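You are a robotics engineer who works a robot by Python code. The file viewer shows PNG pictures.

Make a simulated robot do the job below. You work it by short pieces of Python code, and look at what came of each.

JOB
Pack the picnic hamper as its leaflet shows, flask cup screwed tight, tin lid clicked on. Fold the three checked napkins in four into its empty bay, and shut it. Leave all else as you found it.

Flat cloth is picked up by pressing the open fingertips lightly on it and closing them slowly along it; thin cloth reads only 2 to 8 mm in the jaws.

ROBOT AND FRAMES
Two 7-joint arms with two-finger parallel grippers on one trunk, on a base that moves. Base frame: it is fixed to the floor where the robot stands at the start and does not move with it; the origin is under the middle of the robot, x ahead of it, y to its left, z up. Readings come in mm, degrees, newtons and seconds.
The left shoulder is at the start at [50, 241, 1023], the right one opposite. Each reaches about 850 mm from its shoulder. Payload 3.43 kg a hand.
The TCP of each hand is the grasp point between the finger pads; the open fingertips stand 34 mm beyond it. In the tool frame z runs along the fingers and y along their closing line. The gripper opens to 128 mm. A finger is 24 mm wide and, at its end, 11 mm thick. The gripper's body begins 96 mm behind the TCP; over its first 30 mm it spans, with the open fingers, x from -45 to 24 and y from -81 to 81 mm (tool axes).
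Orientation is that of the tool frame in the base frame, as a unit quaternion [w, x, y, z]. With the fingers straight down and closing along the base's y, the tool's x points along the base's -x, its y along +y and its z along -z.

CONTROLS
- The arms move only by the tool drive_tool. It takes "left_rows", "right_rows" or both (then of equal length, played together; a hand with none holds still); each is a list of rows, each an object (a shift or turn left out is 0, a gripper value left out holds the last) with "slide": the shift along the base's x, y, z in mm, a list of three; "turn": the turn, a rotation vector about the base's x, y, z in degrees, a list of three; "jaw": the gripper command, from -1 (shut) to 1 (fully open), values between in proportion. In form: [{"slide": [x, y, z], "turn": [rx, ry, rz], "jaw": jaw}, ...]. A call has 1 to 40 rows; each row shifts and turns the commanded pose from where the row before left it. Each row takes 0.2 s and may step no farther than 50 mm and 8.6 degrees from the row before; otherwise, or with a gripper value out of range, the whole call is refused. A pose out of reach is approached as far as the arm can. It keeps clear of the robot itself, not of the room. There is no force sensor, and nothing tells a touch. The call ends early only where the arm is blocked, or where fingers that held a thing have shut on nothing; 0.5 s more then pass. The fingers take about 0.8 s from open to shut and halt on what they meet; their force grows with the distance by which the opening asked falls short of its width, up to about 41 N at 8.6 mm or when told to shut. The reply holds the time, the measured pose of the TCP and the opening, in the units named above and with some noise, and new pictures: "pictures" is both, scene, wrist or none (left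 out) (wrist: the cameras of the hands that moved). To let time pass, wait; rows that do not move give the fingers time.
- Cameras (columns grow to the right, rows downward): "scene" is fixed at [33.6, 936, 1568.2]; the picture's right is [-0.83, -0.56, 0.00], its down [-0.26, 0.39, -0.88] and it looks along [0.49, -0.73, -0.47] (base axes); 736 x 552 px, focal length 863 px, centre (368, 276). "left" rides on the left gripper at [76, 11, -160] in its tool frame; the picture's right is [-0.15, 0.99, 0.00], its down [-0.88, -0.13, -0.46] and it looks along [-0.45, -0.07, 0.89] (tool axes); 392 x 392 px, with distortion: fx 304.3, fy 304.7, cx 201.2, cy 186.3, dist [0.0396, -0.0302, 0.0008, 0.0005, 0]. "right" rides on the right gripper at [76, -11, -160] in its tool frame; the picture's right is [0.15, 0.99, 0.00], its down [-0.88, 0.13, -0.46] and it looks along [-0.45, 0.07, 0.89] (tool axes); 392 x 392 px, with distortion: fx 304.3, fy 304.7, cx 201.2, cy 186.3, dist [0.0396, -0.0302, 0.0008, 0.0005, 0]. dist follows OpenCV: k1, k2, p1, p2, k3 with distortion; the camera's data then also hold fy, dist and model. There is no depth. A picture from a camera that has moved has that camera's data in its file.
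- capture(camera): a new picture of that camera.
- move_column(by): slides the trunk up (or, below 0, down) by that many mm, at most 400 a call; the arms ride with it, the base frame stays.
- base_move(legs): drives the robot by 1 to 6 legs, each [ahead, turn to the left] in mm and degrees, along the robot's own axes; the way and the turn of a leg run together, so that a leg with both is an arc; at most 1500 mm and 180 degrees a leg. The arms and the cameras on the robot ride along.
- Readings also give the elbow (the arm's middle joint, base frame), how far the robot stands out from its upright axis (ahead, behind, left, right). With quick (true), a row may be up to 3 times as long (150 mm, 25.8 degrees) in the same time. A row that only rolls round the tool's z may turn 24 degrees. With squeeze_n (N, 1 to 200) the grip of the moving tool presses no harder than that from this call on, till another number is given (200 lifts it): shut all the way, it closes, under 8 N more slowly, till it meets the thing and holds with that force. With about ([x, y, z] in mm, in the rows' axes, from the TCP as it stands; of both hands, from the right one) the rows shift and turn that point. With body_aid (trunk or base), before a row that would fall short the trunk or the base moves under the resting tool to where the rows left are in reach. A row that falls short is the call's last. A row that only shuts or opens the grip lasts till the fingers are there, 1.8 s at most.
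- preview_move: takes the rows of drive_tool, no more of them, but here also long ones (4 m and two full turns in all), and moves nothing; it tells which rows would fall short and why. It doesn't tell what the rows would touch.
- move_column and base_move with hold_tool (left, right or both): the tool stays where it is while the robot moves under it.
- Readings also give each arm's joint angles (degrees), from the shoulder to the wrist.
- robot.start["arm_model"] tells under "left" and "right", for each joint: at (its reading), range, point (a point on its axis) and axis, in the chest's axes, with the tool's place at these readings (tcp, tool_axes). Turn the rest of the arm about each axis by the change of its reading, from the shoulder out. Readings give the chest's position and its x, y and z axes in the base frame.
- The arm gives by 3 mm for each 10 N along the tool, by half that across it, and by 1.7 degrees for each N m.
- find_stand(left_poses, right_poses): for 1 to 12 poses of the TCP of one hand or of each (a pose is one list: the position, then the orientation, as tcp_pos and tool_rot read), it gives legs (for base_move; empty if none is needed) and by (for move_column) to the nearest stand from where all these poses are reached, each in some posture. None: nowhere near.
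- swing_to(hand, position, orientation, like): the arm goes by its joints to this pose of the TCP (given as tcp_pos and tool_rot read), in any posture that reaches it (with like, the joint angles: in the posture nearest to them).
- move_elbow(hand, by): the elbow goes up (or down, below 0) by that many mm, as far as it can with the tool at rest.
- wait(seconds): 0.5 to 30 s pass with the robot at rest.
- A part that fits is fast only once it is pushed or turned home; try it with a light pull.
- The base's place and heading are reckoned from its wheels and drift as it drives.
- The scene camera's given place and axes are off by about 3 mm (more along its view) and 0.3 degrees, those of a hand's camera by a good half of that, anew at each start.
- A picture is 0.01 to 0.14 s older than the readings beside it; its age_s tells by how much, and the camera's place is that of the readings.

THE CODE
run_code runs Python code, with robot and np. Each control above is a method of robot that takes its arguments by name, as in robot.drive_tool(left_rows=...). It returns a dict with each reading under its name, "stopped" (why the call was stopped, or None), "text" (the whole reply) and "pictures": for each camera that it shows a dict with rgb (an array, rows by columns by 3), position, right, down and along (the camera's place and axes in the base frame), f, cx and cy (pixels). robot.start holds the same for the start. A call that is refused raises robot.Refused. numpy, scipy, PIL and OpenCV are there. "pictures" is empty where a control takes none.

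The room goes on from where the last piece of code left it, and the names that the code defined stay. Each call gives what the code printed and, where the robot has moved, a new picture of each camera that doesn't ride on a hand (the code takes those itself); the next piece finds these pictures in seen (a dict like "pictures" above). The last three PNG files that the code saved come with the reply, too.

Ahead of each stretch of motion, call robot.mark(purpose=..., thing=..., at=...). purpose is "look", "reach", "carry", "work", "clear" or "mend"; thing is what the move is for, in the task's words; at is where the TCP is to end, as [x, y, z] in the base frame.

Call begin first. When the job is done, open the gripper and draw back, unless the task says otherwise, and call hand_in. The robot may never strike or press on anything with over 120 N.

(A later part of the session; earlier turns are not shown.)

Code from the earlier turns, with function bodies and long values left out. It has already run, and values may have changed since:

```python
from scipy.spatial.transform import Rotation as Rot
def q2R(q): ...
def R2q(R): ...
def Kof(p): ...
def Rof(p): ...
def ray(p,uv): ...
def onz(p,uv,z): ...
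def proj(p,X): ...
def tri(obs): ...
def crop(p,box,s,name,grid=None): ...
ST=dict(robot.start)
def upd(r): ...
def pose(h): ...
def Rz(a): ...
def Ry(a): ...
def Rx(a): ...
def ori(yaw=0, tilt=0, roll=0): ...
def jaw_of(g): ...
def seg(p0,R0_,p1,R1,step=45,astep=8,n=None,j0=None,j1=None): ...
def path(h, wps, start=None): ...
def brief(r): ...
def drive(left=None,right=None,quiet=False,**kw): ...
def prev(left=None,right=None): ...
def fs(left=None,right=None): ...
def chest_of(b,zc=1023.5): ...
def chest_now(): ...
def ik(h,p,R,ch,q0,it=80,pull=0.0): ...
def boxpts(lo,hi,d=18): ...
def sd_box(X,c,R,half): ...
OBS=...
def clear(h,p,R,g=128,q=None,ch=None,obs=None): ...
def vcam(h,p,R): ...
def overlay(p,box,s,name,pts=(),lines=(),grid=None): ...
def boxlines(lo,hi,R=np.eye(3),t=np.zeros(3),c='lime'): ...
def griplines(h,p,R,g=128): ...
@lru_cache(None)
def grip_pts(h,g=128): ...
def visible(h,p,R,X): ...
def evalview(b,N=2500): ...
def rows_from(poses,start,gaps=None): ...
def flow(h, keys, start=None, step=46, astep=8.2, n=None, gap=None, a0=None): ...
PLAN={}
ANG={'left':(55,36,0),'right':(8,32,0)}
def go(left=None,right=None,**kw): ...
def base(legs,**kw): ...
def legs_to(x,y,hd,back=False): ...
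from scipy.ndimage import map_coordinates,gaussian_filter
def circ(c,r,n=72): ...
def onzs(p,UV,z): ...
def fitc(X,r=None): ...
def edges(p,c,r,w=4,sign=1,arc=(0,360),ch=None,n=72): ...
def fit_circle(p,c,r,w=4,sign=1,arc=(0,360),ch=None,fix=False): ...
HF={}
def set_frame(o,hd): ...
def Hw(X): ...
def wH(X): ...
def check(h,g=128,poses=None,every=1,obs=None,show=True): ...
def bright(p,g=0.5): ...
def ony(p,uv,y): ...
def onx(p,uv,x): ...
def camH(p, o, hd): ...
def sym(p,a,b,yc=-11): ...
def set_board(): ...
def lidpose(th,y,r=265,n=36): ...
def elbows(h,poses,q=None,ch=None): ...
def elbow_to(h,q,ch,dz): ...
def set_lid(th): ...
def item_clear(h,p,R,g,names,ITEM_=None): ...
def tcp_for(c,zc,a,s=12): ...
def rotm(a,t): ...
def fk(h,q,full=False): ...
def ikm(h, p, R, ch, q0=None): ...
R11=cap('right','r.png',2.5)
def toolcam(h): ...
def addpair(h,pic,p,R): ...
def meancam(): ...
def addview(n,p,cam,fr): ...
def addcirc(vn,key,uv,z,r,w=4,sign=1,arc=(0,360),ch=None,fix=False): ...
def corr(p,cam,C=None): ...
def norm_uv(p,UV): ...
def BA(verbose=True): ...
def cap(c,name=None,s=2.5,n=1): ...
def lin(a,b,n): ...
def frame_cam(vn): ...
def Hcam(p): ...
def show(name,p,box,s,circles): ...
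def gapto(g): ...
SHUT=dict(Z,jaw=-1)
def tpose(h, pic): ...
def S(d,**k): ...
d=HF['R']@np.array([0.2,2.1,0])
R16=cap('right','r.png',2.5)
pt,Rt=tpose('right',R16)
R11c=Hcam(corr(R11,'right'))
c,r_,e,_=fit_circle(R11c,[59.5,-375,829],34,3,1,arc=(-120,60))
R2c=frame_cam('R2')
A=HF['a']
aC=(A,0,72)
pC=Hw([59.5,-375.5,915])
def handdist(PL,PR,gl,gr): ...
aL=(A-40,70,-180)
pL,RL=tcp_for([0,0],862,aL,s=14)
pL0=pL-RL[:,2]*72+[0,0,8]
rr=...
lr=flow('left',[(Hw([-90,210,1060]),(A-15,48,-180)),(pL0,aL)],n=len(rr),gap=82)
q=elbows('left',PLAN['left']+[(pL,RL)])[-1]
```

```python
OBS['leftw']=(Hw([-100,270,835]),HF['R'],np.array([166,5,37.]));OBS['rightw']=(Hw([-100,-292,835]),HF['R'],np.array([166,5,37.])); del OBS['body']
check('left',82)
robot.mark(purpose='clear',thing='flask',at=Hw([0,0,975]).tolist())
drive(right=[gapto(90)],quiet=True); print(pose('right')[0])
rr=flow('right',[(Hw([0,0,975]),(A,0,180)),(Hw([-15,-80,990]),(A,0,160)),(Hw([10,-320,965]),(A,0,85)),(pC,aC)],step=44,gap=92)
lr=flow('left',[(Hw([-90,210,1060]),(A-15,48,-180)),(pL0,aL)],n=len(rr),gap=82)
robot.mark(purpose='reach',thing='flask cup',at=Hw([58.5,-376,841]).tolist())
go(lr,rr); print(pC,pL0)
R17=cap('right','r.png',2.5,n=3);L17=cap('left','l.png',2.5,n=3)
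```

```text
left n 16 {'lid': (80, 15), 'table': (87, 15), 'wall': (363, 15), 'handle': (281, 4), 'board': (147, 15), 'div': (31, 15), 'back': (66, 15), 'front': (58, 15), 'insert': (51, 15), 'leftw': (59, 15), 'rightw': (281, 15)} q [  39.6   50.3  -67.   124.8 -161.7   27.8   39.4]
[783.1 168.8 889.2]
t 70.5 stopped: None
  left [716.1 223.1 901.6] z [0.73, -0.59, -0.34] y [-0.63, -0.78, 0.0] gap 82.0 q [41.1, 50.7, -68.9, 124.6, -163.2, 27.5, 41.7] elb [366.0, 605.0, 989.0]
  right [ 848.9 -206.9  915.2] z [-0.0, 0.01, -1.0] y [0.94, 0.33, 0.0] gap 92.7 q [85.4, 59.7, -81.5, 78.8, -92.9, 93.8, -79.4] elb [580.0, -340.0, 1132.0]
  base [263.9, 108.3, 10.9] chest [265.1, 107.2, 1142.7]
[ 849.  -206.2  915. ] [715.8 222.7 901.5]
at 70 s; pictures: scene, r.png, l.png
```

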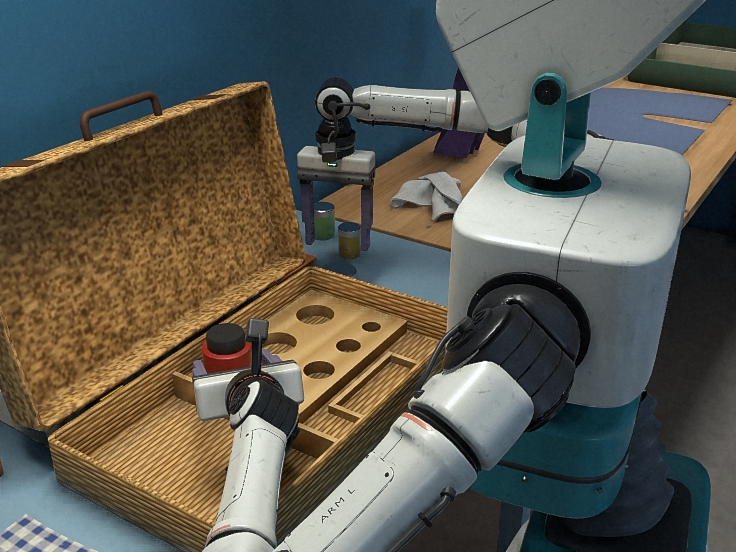

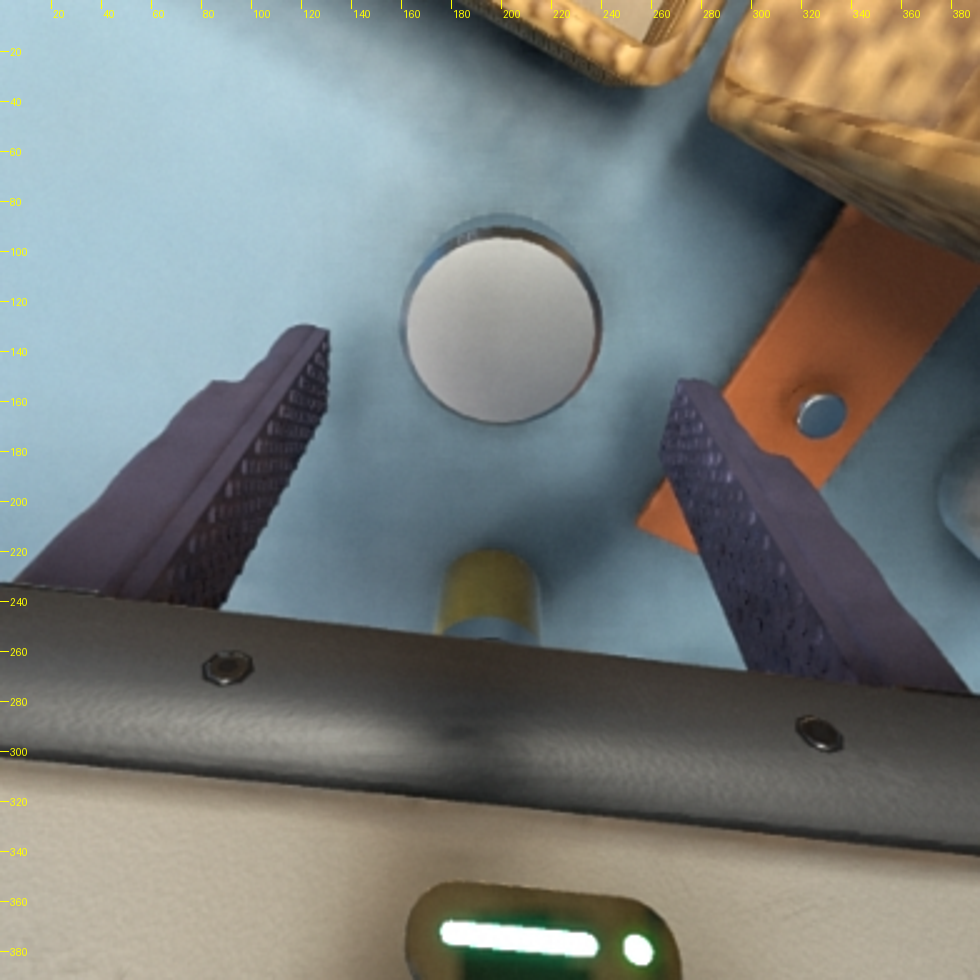

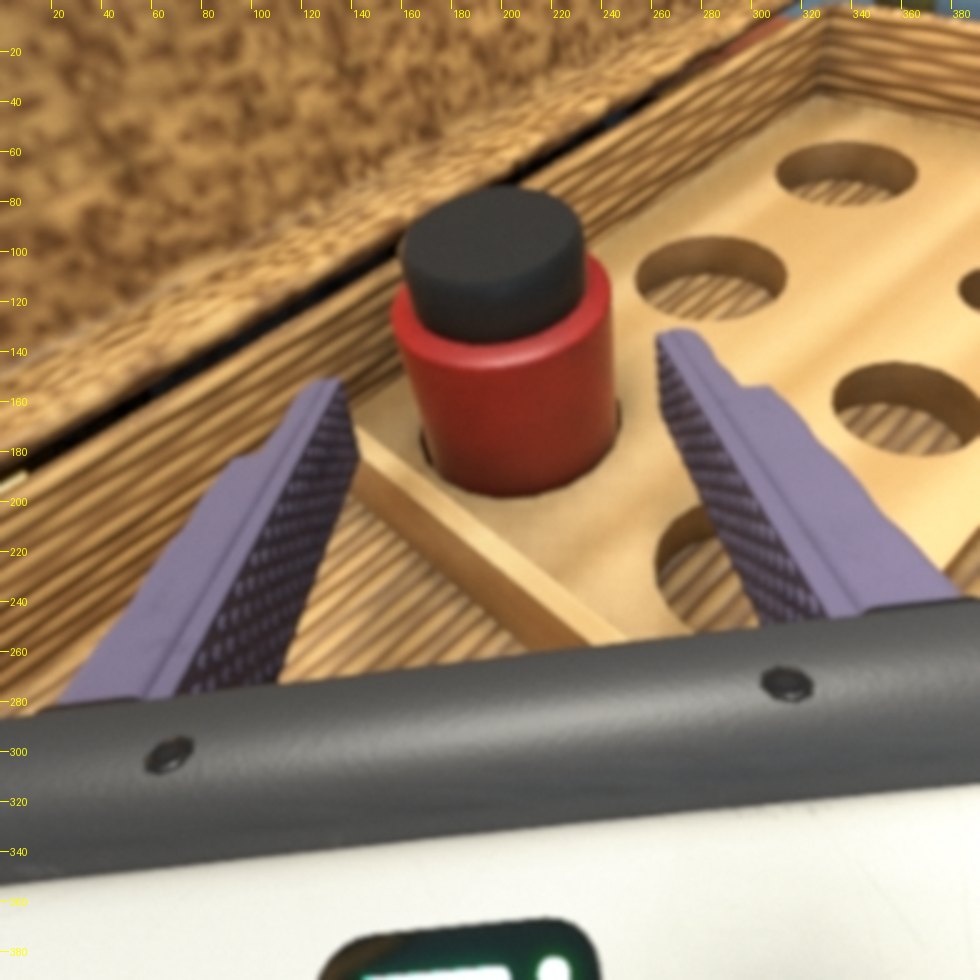

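```python
CMD={}
def sync(h):
    pic=cap(h); CMD[h]=tpose(h,pic); return pic
_drive=drive
def drive(left=None,right=None,quiet=False,**kw):
    r=_drive(left,right,quiet=True,**kw)
    for h,rows in(('left',left),('right',right)):
        if rows is None: continue
        p,R=CMD[h]
        if r['stopped'] or 'about' in kw: p,R=pose(h)
        else:
            for w in rows: p=p+np.array(w.get('slide',[0,0,0])); R=Rot.from_rotvec(w.get('turn',[0,0,0]),degrees=True).as_matrix()@R
        CMD[h]=(p,R)
    if not quiet: rep(r,[h for h,x in(('left',left),('right',right)) if x is not None])
    return r
def rep(r,hs=('left','right')):
    print('t',r.get('clock'),'stopped:',r.get('stopped'))
    for h in hs:
        p,R=pose(h); pc,Rc=CMD[h]
        print(' ',h,'H',wH(p),'dev',(p-pc)@HF['R'],'rot dev',Rot.from_matrix(R@Rc.T).as_rotvec(degrees=True),'gap',ST[h+'_finger_gap'],'q',ST[h+'_joint angles'],'elb',wH(ST[h+'_elbow']))
_flow=flow
def flow(h,keys,start=None,**kw): return _flow(h,keys,start=start if start is not None else CMD[h],**kw)
meancam(); CMD['left']=tpose('left',L17); CMD['right']=tpose('right',R17)
R17H=Hcam(R17); L17H=Hcam(L17)
for z in(827,829,831):
    print(z,fit_circle(R17H,[58.5,-375.8,z],32,2.5,-1,arc=(0,360))[:3],fit_circle(R11c,[58.5,-375.8,z],32,1.5,-1,arc=(60,240))[:3])
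show('a.png',R17H,(140,70,260,190),8,[([58.3,-375.8,829],34,'lime'),([58.3,-375.8,797.5],35,'yellow')])
show('b.png',L17H,(140,60,270,210),7,[([0,0,907.5],28,'lime'),([0,0,888],28,'yellow'),([0,0,885],36,'cyan'),([0,0,828],38,'cyan')])
```

```text
827 (array([  60. , -376.3,  827. ]), np.float64(31.507082410395732), np.float64(0.10643409458939246)) (array([  63.4, -374. ,  827. ]), np.float64(36.27448914335836), np.float64(0.19352651437651502))
829 (array([  59.7, -375.8,  829. ]), np.float64(31.256265657674604), np.float64(0.015345299065764095)) (array([  59.1, -376.8,  829. ]), np.float64(31.050270183212586), np.float64(0.08109504856789584))
831 (array([  59.5, -375.2,  831. ]), np.float64(31.007649252263732), np.float64(0.06255630332550055)) (array([  58.6, -376.1,  831. ]), np.float64(30.884908341201207), np.float64(0.07577518766432689))
at 70 s; pictures: a.png, b.png
```

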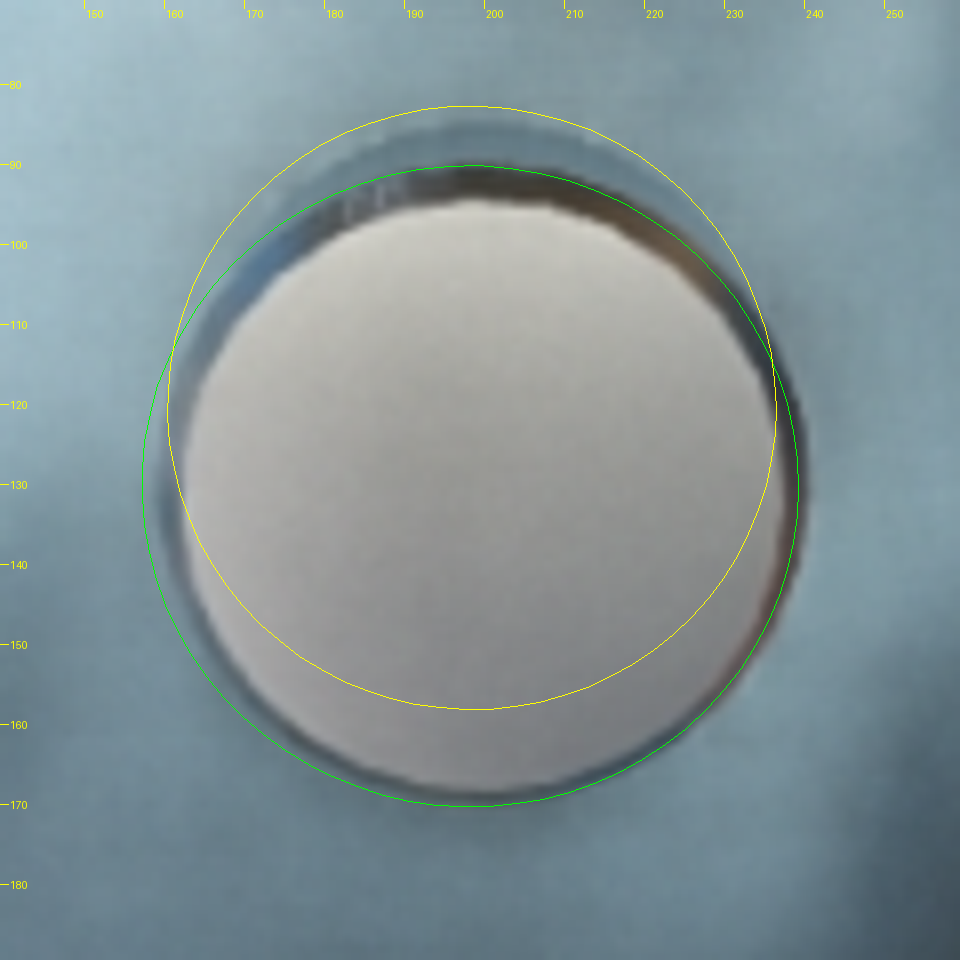

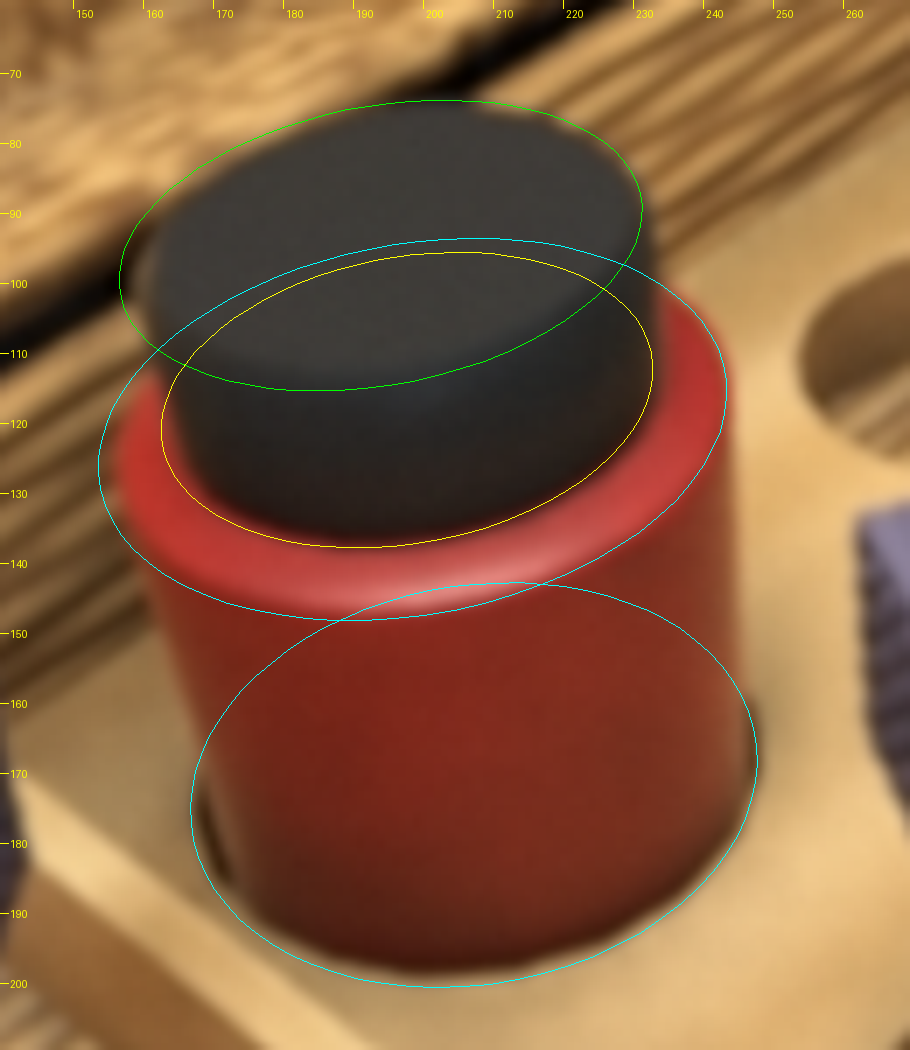

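```python
pL,RL=tcp_for([-0.8,-1.0],862,aL,s=14)
pCg=Hw([59.7,-375.8,842])
rr=flow('right',[(pCg,aC)],step=22); lr=flow('left',[(pL,aL)],n=len(rr))
check('left',82); check('right',92); r=prev(lr,rr)
if 'every' in r['text']:
    go(lr,rr); drive([SHUT],[SHUT])
    R18=cap('right','r.png',2.5,n=3);L18=cap('left','l.png',2.5,n=3)
```

```text
left n 4 {'lid': (26, 3), 'table': (54, 3), 'wall': (312, 3), 'handle': (302, 3), 'board': (86, 3), 'div': (6, 3), 'back': (9, 3), 'front': (25, 3), 'insert': (18, 3), 'leftw': (25, 3), 'rightw': (235, 3)} q [  40.1   36.4  -67.8  110.3 -162.    27.    34.5]
right n 4 {'lid': (31, 2), 'table': (16, 3), 'wall': (213, 0), 'handle': (251, 0), 'board': (134, 3), 'div': (358, 3), 'back': (62, 2), 'front': (224, 3), 'insert': (77, 2), 'leftw': (556, 3), 'rightw': (61, 2)} q [ 78.1  58.8 -84.1  77.5 -95.1  84.5 -79.3]
every row is in reach
t 71.7 stopped: None
  left H [-15.2  12.1 868.9] dev [-0.   1.   0.1] rot dev [ 0.2 -0.1 -0. ] gap 82.0 q [34.8, 34.5, -61.2, 110.5, -156.4, 28.9, 24.3] elb [-382.5  380.4  929. ]
  right H [  59.3 -373.3  841.5] dev [-0.4  2.5 -0.5] rot dev [-0.4 -0.3 -0.3] gap 92.7 q [78.1, 58.8, -84.1, 78.3, -95.6, 84.5, -78.2] elb [-211.7 -501.7 1107. ]
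t 72.8 stopped: None
  left H [-15.6  11.8 868.7] dev [-0.4  0.7 -0.1] rot dev [ 0.3 -0.2  0. ] gap 71.1 q [34.6, 34.4, -61.1, 110.6, -156.6, 29.0, 24.4] elb [-383.5  380.4  929. ]
  right H [  59.6 -374.1  841.7] dev [-0.1  1.7 -0.3] rot dev [-0.4 -0.3 -0.3] gap 66.4 q [78.1, 58.8, -84.0, 78.3, -95.6, 84.5, -78.2] elb [-211.7 -501.7 1108. ]
at 73 s; pictures: scene, r.png, l.png
```

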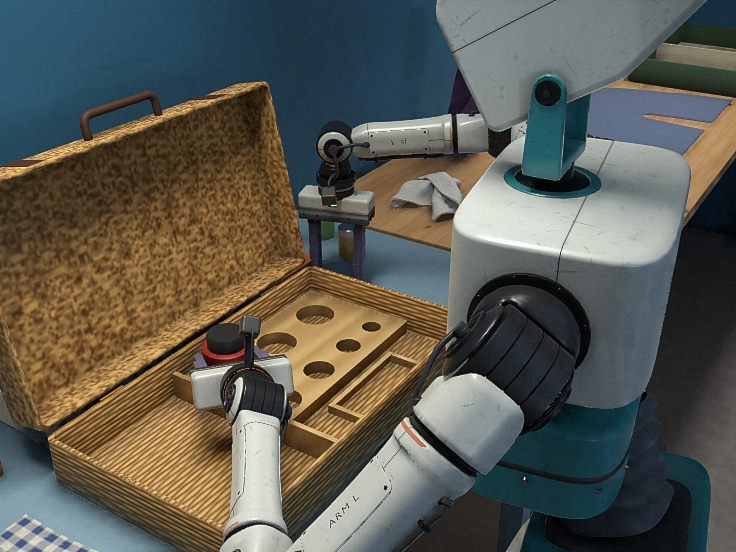

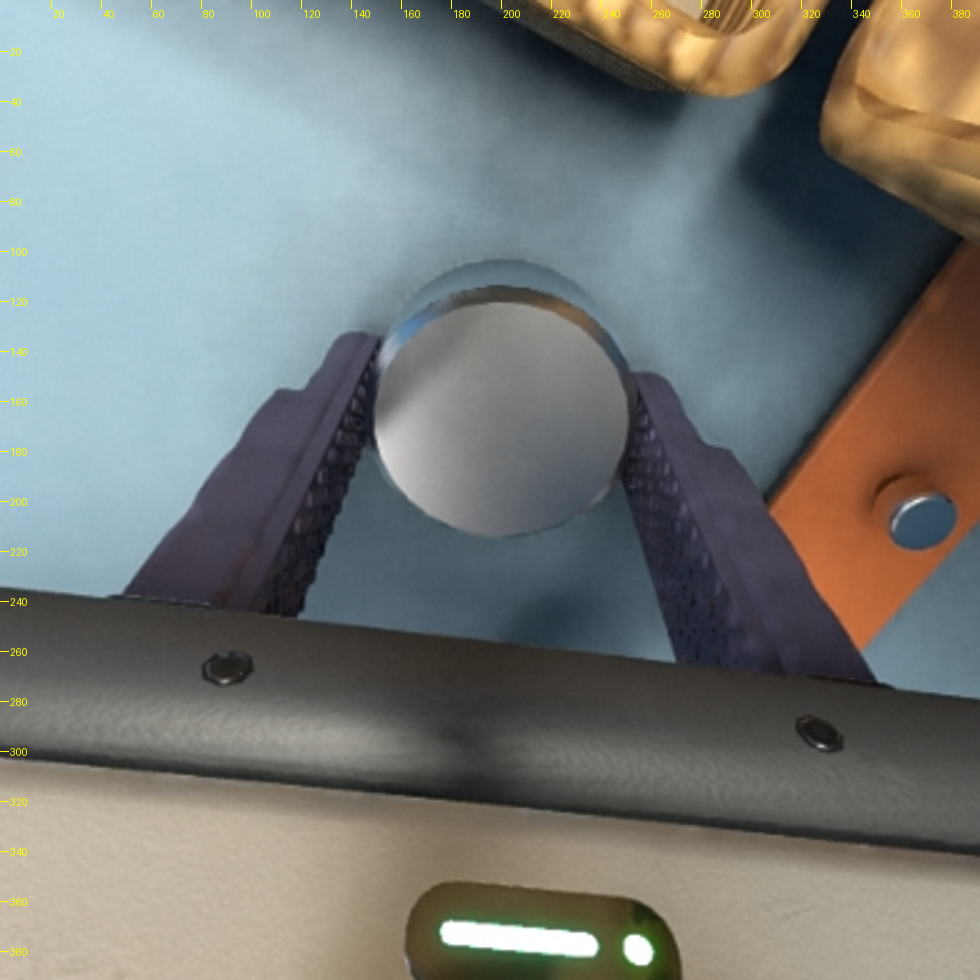

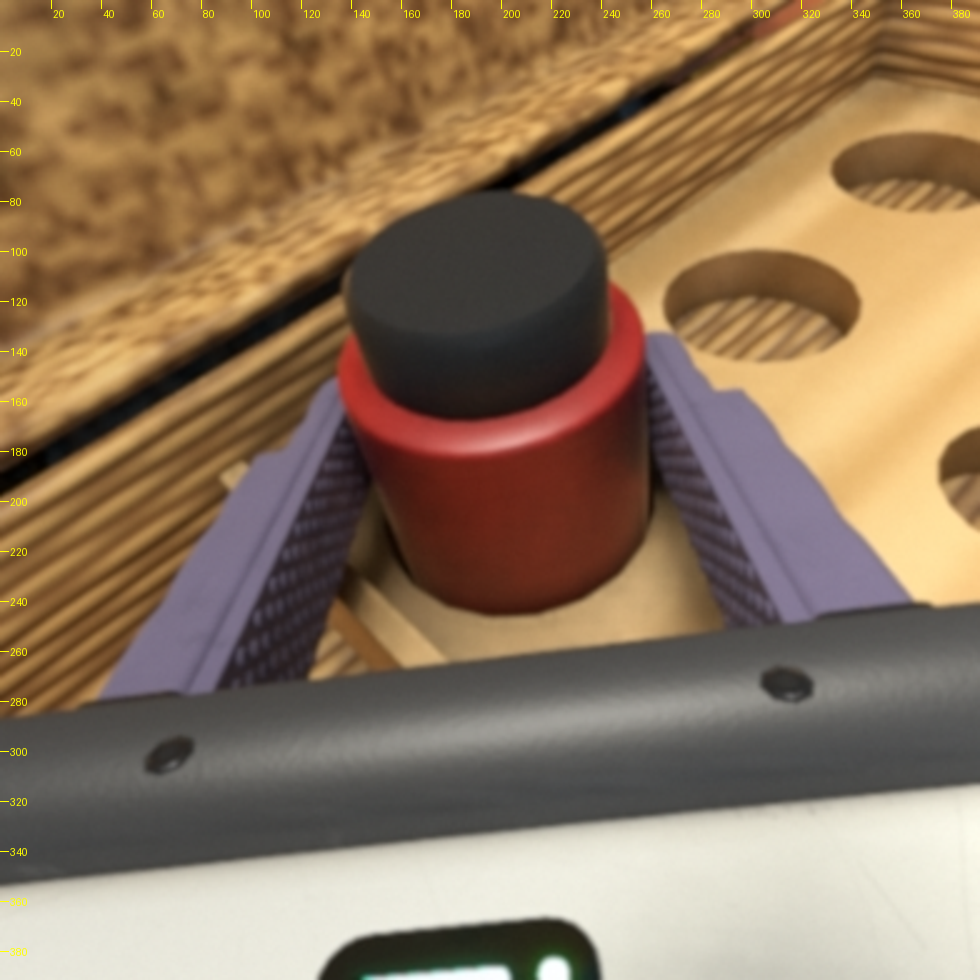

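```python
def inhand(h,pic,X):
    p,R=tpose(h,pic); return R.T@(np.array(X)-p)
c,r_,e,_=fit_circle(Hcam(R18),[59.7,-375.8,829],31.3,2,-1,arc=(30,180)); c2,r2,e2,_=fit_circle(Hcam(R18),[59.7,-375.8,829],31.3,2,0); print(c,r_,e,c2,r2,e2)
cupT=inhand('right',R18,Hw(c2)); print('cup top in tool',cupT)
aS=(A,0,-52)
pS=Hw([0,0,972])
rr=flow('right',[(pCg+[0,0,60],aC),(Hw([30,-335,975]),(A,0,55)),(Hw([-5,-70,990]),(A,0,-35)),(pS,aS)],step=44)
check('right',67); r=prev(right=rr); print(handdist([CMD['left']],PLAN['right'],72,67))
if 'every' in r['text']:
    robot.mark(purpose='carry',thing='flask cup',at=Hw([0,0,935]).tolist())
    go(right=rr)
    R19=cap('right','r.png',2.5,n=3);L19=cap('left','l.png',2.5,n=3)
```

```text
[  60.6 -375.   829. ] 31.62662277038812 0.0873296112586921 [  60.8 -374.7  829. ] 31.398851532343336 0.10150683712917719
cup top in tool [-0.   0.5 12.9]
right n 17 {'lid': (7, 3), 'table': (60, 0), 'wall': (214, 0), 'handle': (105, 15), 'board': (131, 16), 'div': (90, 16), 'back': (57, 1), 'front': (224, 16), 'insert': (77, 0), 'leftw': (238, 16), 'rightw': (57, 1)} q [  92.5   12.   -81.2   72.4  -90.5   99.6 -161.5]
every row is in reach
[290, 313, 293, 269, 244, 220, 197, 175, 155, 136, 119, 104, 92, 80, 72, 60, 49]
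t 76.7 stopped: None
  right H [ -0.4   2.1 972.3] dev [-0.4  2.1  0.3] rot dev [ 0.2  0.1 -0.1] gap 66.4 q [92.1, 11.8, -80.6, 72.2, -90.9, 99.8, -161.3] elb [-117.7 -270.3 1157. ]
at 77 s; pictures: scene, r.png, l.png
```

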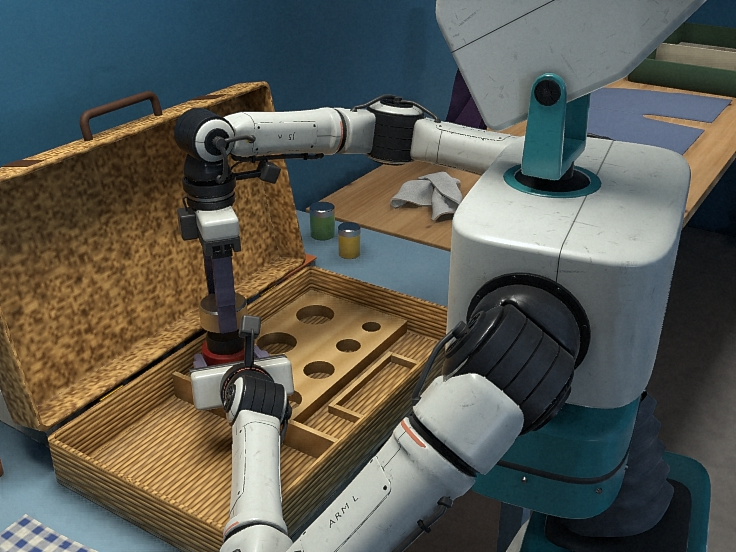

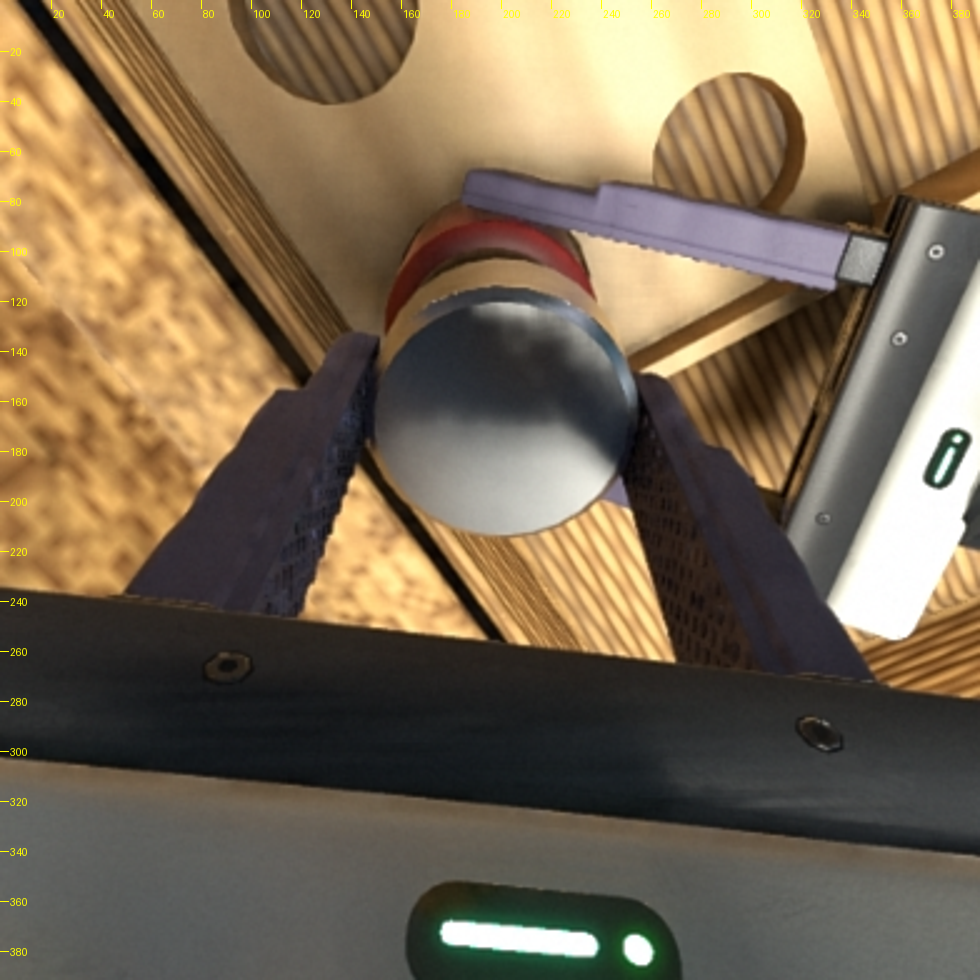

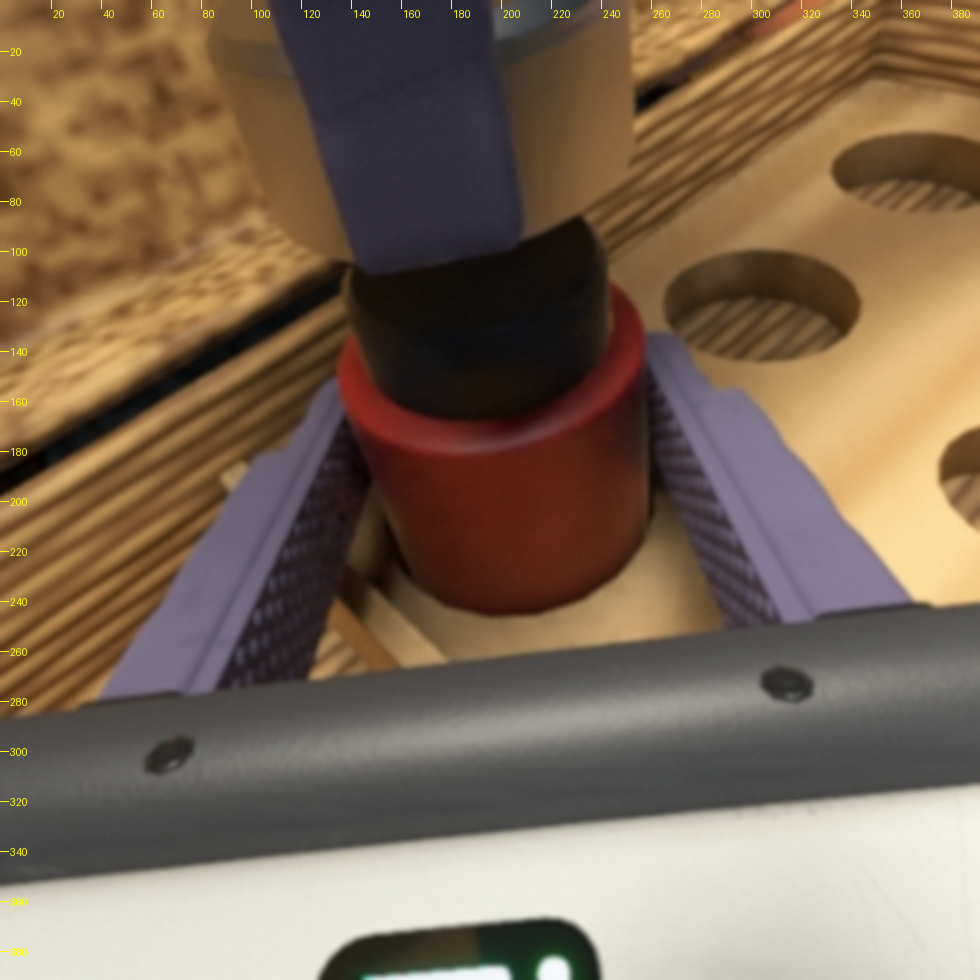

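```python
R19H=Hcam(R19);L19H=Hcam(L19); pt,Rt=tpose('right',R19); ct=wH(pt+Rt@cupT); print('cup top',ct,np.round(Rt[:,2],4).tolist())
UV=np.vstack([edges(R19H,[0,0,885],36,3,1,arc=a,ch=(-1,1,0.5),n=30) for a in((170,215),(250,310))]); print('body',fitc(onzs(R19H,UV,885),36))
def silh(p,c,r,z,side,ch=None,w=4,sign=0):
    # lateral place of a cylinder's outline at height z, along the direction across the view
    o=np.array(p['position']); d=np.array([c[0]-o[0],c[1]-o[1]]); D=np.linalg.norm(d); d/=D; n=np.array([-d[1],d[0]])*side
    I=p['rgb'].astype(float); I=gaussian_filter(I.mean(2) if ch is None else I@np.array(ch,float),0.6)
    rr=np.linspace(r-w,r+w,61); t=np.array(c[:2])-d*r*r/D; X=np.c_[t+np.outer(rr*np.sqrt(1-(r/D)**2),n),np.full(61,z)]
    uv=proj(p,X); g=np.gradient(map_coordinates(I,[uv[:,1],uv[:,0]],order=3)); g=g*sign if sign else np.abs(g); return rr[g.argmax()]
for nm,c,r,zs in(('cup',ct,33.5,(932,938,944,950)),('stopper',[0,0],28,(893,898,902)),('body',[0,0],36,(840,855,870,880))):
    print(nm,[(z,round(silh(L19H,c,r,z,1),1),round(silh(L19H,c,r,z,-1),1)) for z in zs])
print(L19H['position'],R19H['position'])
cs=[(ct+[0,0,-2],33.5,'lime'),(ct+[0,0,-31],33.5,'lime'),([0,0,907.5],28,'yellow'),([0,0,888],28,'yellow'),([0,0,885],36,'cyan')]
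show('a.png',R19H,(135,60,275,220),7,cs); show('b.png',L19H,(70,0,280,200),5.5,cs)
```

```text
cup top [  0.6   2.3 959.3] [-0.0015, 0.0004, -1.0]
body (array([-25.2, -43.2,  36. ]), np.float64(7.79974189351848))
cup [(932, np.float64(31.8), np.float64(37.0)), (938, np.float64(34.6), np.float64(37.1)), (944, np.float64(30.0), np.float64(36.8)), (950, np.float64(31.1), np.float64(37.5))]
stopper [(893, np.float64(25.5), np.float64(28.1)), (898, np.float64(25.7), np.float64(31.1)), (902, np.float64(25.9), np.float64(29.1))]
body [(840, np.float64(34.1), np.float64(37.2)), (855, np.float64(36.8), np.float64(37.2)), (870, np.float64(34.0), np.float64(40.0)), (880, np.float64(36.0), np.float64(36.7))]
[-114.3   79.2  992.8] [ -37.8  -64.8 1131.2]
at 77 s; pictures: a.png, b.png
```

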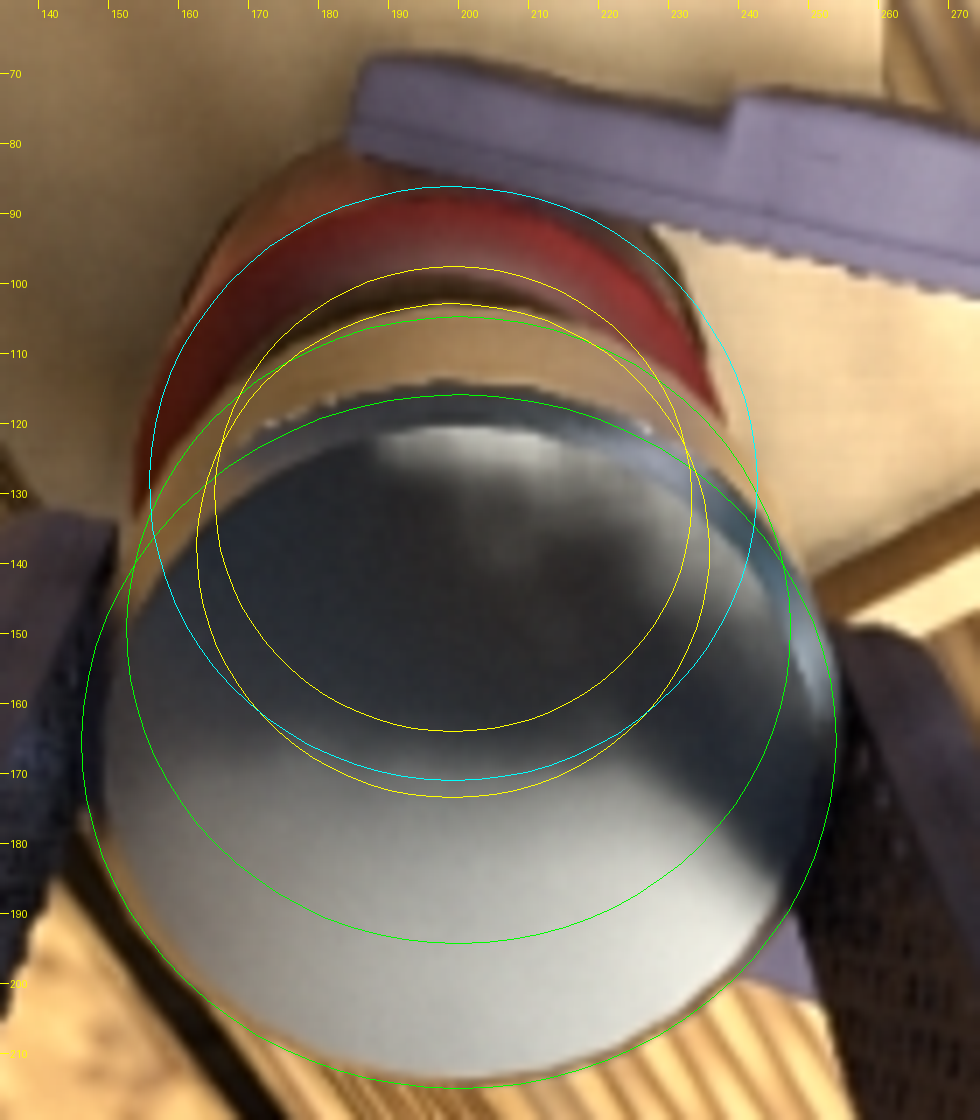

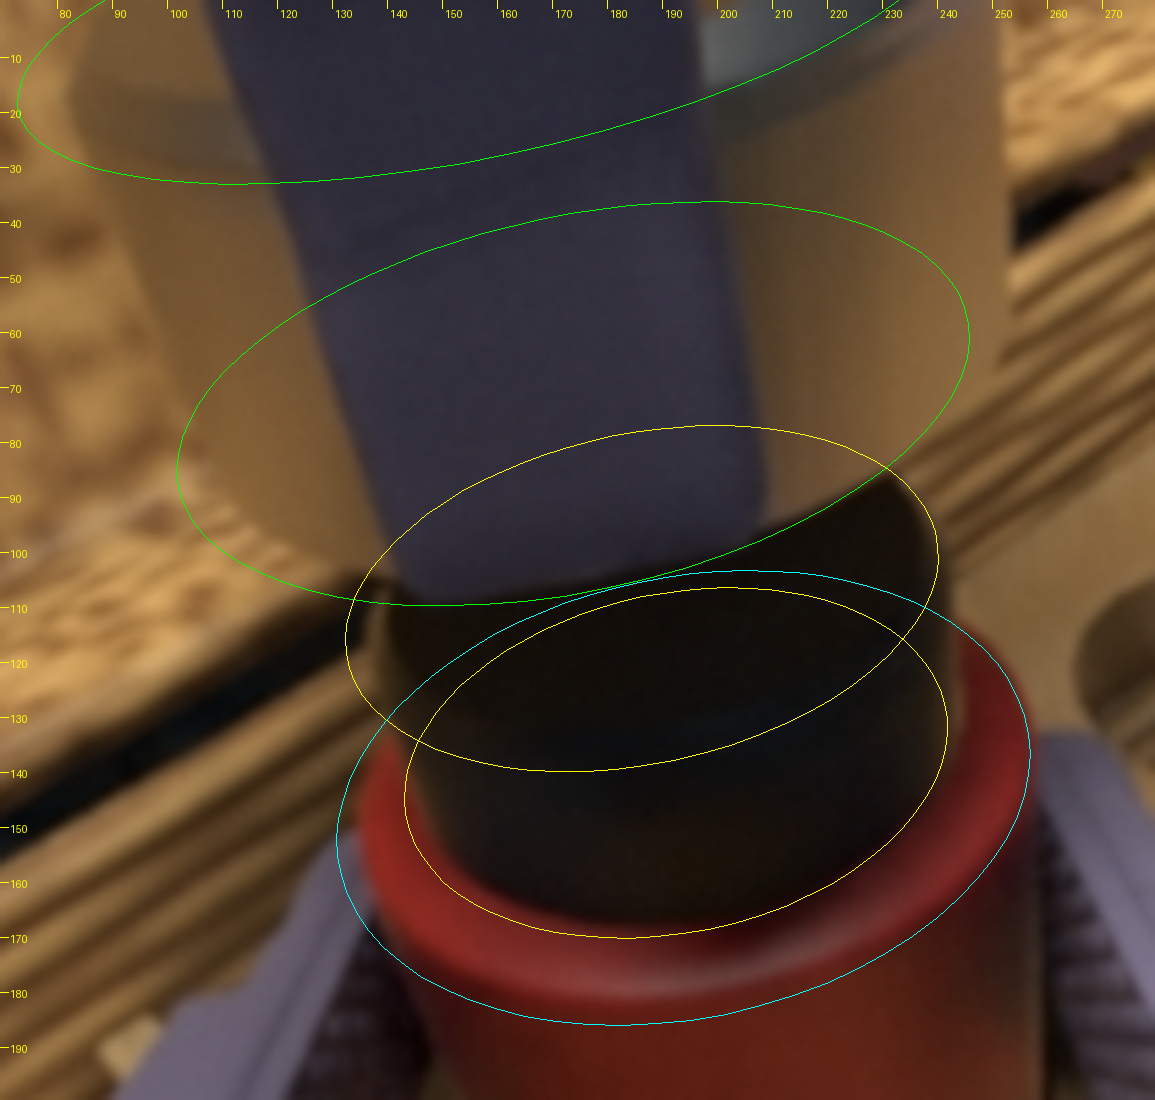

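```python
def HS_(d,**k): return S(HF['R']@np.array(d,float),**k)
drive(right=[HS_([2.6,-2.4,-9]),HS_([0,0,-7])])
R20=cap('right',n=3);L20=cap('left',n=3);R20H=Hcam(R20);L20H=Hcam(L20); pt,Rt=tpose('right',R20); ct=wH(pt+Rt@cupT); print('cup top',ct,np.round(Rt[:,2],4).tolist())
fc=np.array([2.9,0.0])
cs=[(ct+[0,0,-2],33.5,'lime'),(ct+[0,0,-31],33.5,'lime'),([*fc,888],28,'yellow'),([*fc,885],36,'cyan')]
show('a.png',R20H,(135,60,275,220),7,cs)
o=np.array([-1.8,-2.6,0])
show('b.png',L20H,(70,0,280,200),5.5,[(np.array(c)+o,r,col) for c,r,col in cs])
```

```text
t 77.4 stopped: None
  right H [  2.2  -0.9 955.6] dev [-0.4  1.5 -0.4] rot dev [ 0.4 -0.1 -0.3] gap 66.4 q [90.5, 12.5, -81.4, 72.9, -92.0, 98.1, -161.4] elb [-116.8 -275.3 1148. ]
cup top [  2.9  -0.5 942.6] [-0.0004, 0.0024, -1.0]
at 77 s; pictures: scene, a.png, b.png
```

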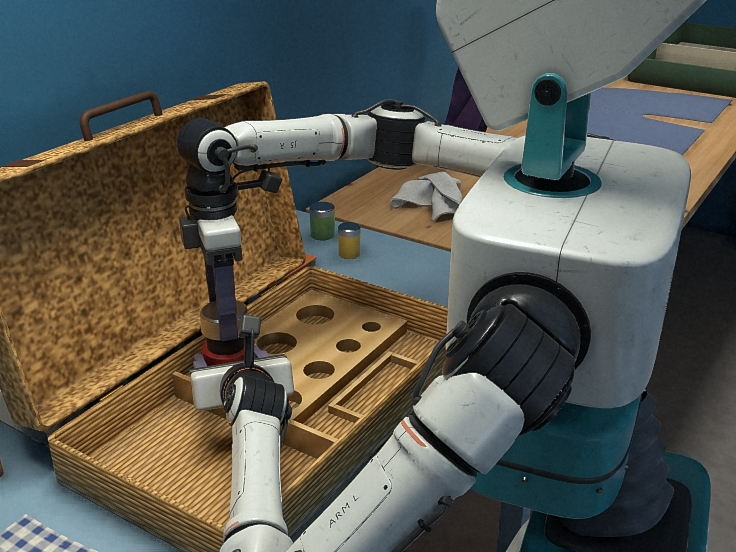

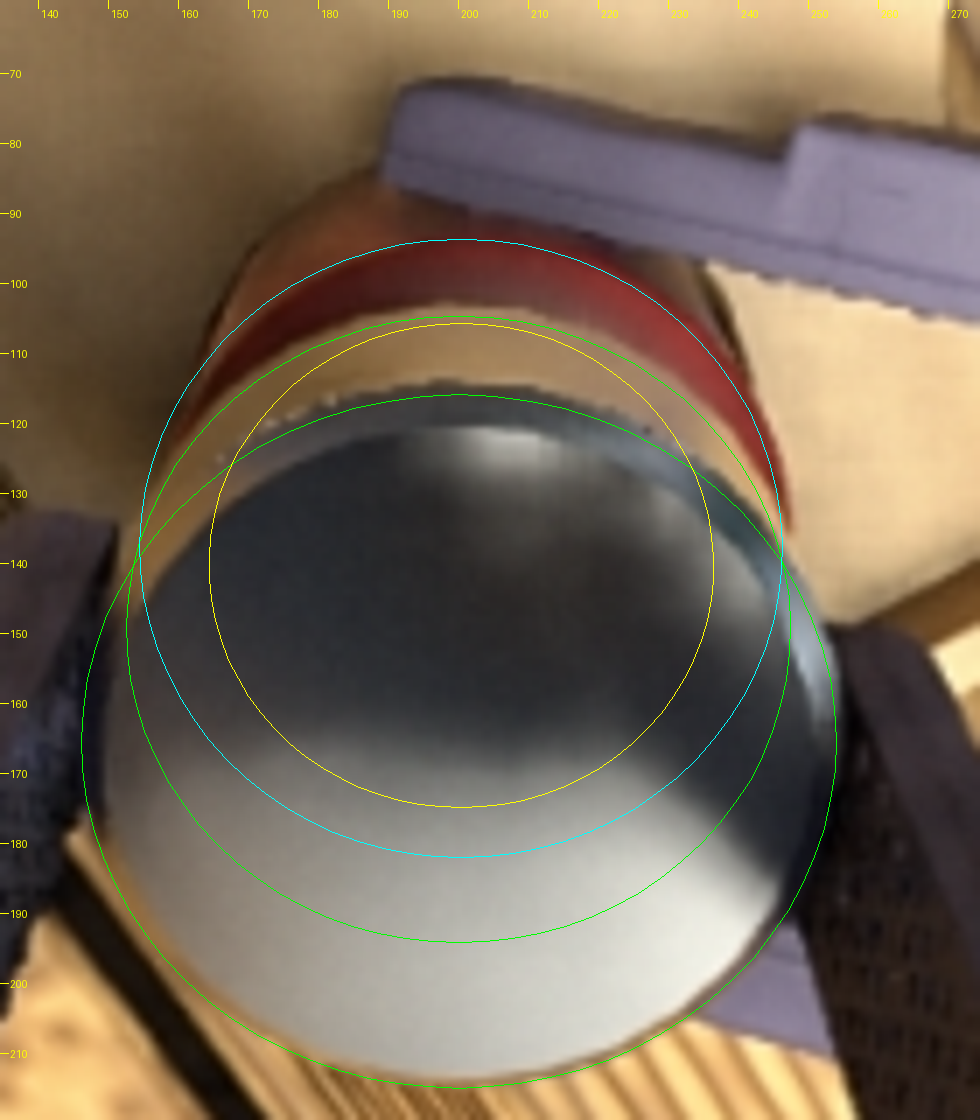

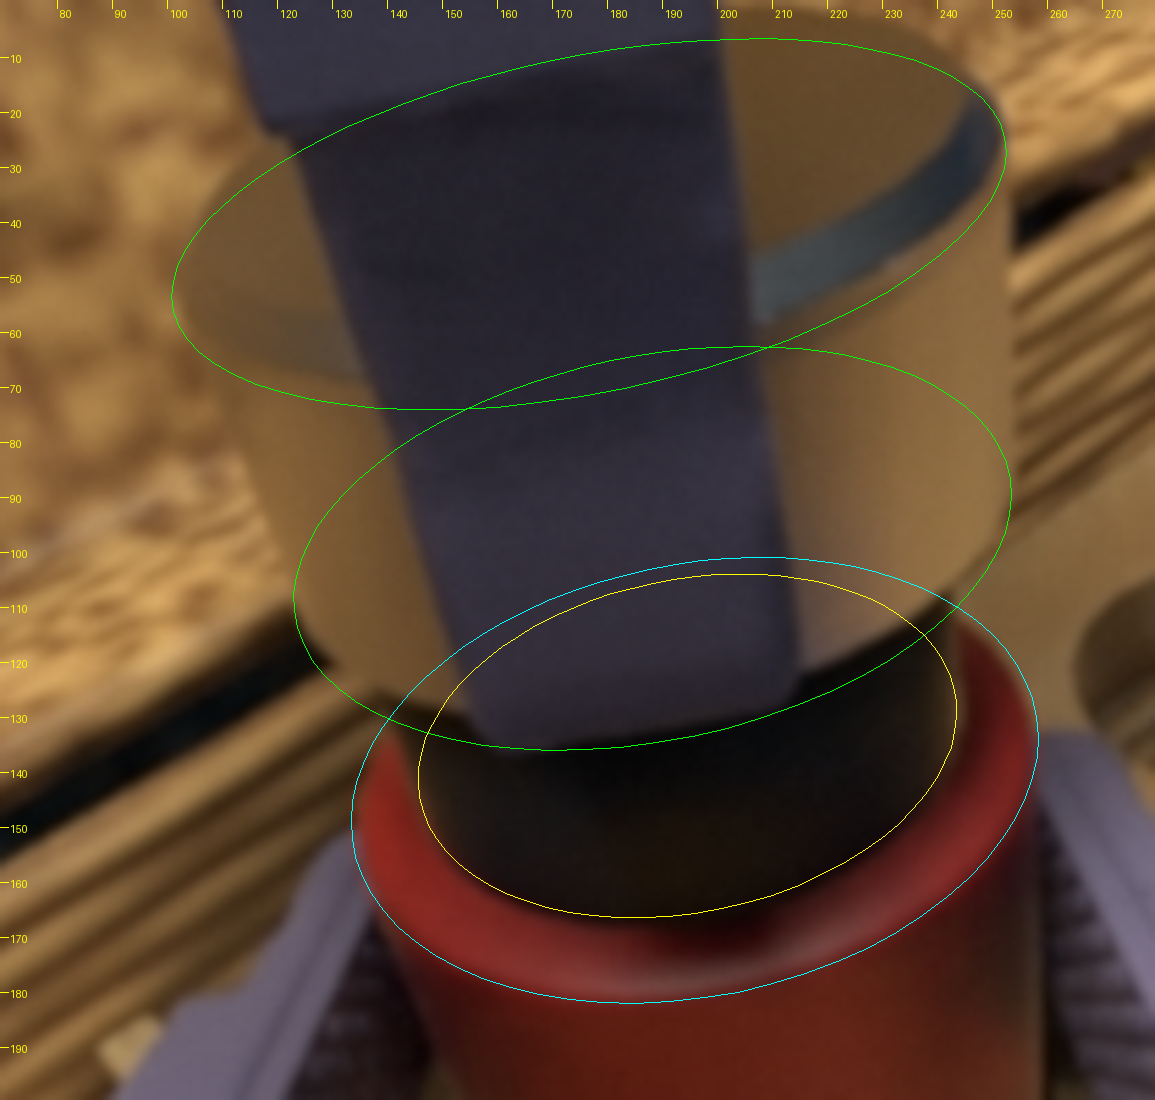

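```python
robot.mark(purpose='work',thing='flask cup',at=Hw([2.4,0,932]).tolist())
drive(right=[HS_([-0.5,0.7,-4]),HS_([0,0,-5]),HS_([0,0,-5]),HS_([0,0,-5])])
pt,Rt=tpose('right',cap('right')); print(wH(pt))
if pose('right')[0][2]-CMD['right'][0][2]<1.5:
    drive(right=[HS_([0,0,-3]),HS_([0,0,-3])])
L21=cap('left','l.png',2.5); print(wH(tpose('right',cap('right'))[0]))
```

```text
t 78.5 stopped: None
  right H [  1.1   0.5 937.2] dev [-1.   2.2  0.2] rot dev [ 0.3 -0.  -0.2] gap 66.4 q [88.9, 12.6, -82.4, 73.4, -93.0, 96.5, -161.2] elb [-116.8 -275.3 1139. ]
[  2.3   0.4 937. ]
t 79.1 stopped: None
  right H [  1.1   0.8 936.3] dev [-1.   2.5  5.3] rot dev [ 0.2 -0.3 -0.2] gap 66.4 q [88.8, 12.5, -82.5, 73.4, -93.4, 96.3, -161.2] elb [-116.8 -274.3 1139. ]
[  2.3   0.7 936.2]
at 79 s; pictures: scene, l.png
```

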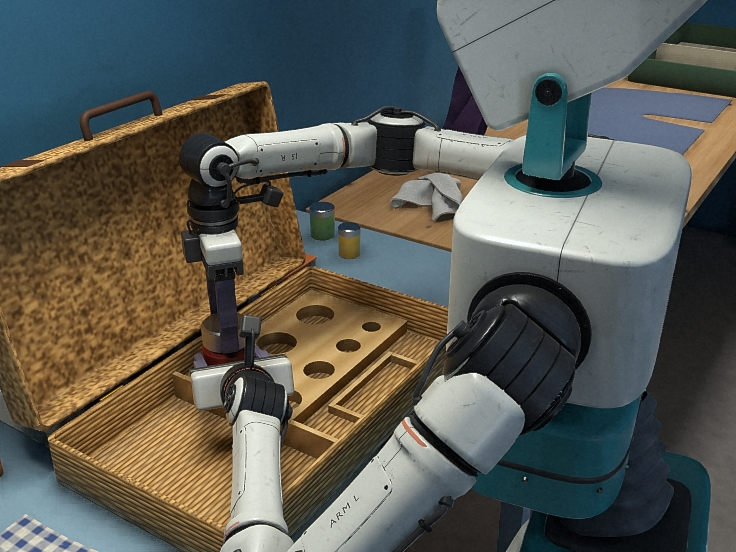

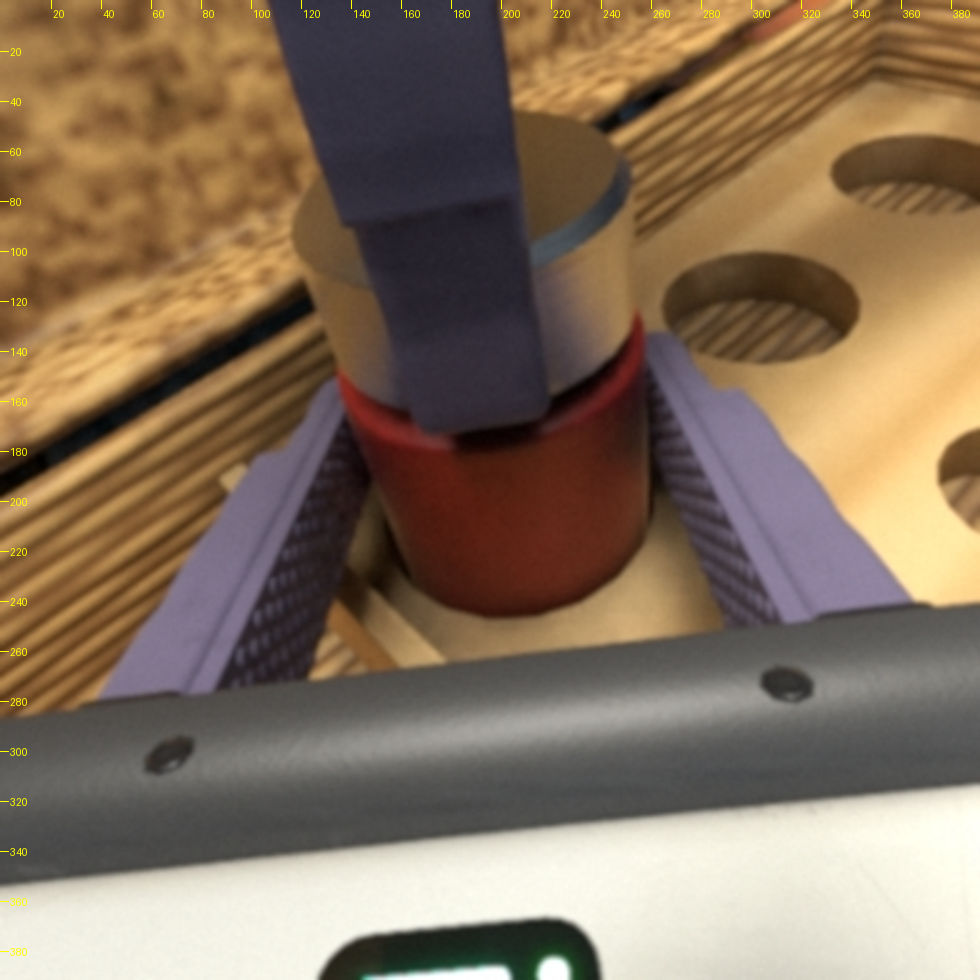

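```python
def turnz(deg,n): return [dict(slide=[0,0,0],turn=[0,0,float(deg/n)]) for i in range(n)]
def screw(deg,n):
    r=drive(right=turnz(-deg,n),quiet=True); rep(r); a=ANG['right']; ANG['right']=(a[0],a[1],a[2]+deg)
    pt,Rt=tpose('right',cap('right')); pl,Rl=tpose('left',cap('left'))
    print('  cam-based',wH(pt),'lag',np.round(Rot.from_matrix(Rt@CMD['right'][1].T).as_rotvec(degrees=True),2).tolist(),'left',wH(pl),np.round(Rot.from_matrix(Rl@CMD['left'][1].T).as_rotvec(degrees=True),2).tolist())
    return r
r=screw(180,12)
L22=cap('left','l.png',2.5)
```

```text
t 82.0 stopped: None
  left H [-15.3  12.4 868.8] dev [-0.1  1.3 -0. ] rot dev [-0.4 -0.2 -0. ] gap 71.1 q [34.5, 34.6, -61.0, 110.1, -156.3, 27.9, 24.4] elb [-383.5  380.4  929. ]
  right H [ -0.1  -0.1 934.4] dev [-2.2  1.6  3.4] rot dev [-0.4  0.2 -0.2] gap 66.4 q [87.0, 12.0, -80.0, 73.0, -95.5, 98.5, 18.5] elb [-117.7 -272.3 1130. ]
  cam-based [  0.3  -0.6 934.5] lag [-0.38, 0.26, -0.18] left [-14.8  11.6 868.8] [-0.52, -0.19, -0.02]
at 82 s; pictures: scene, l.png
```

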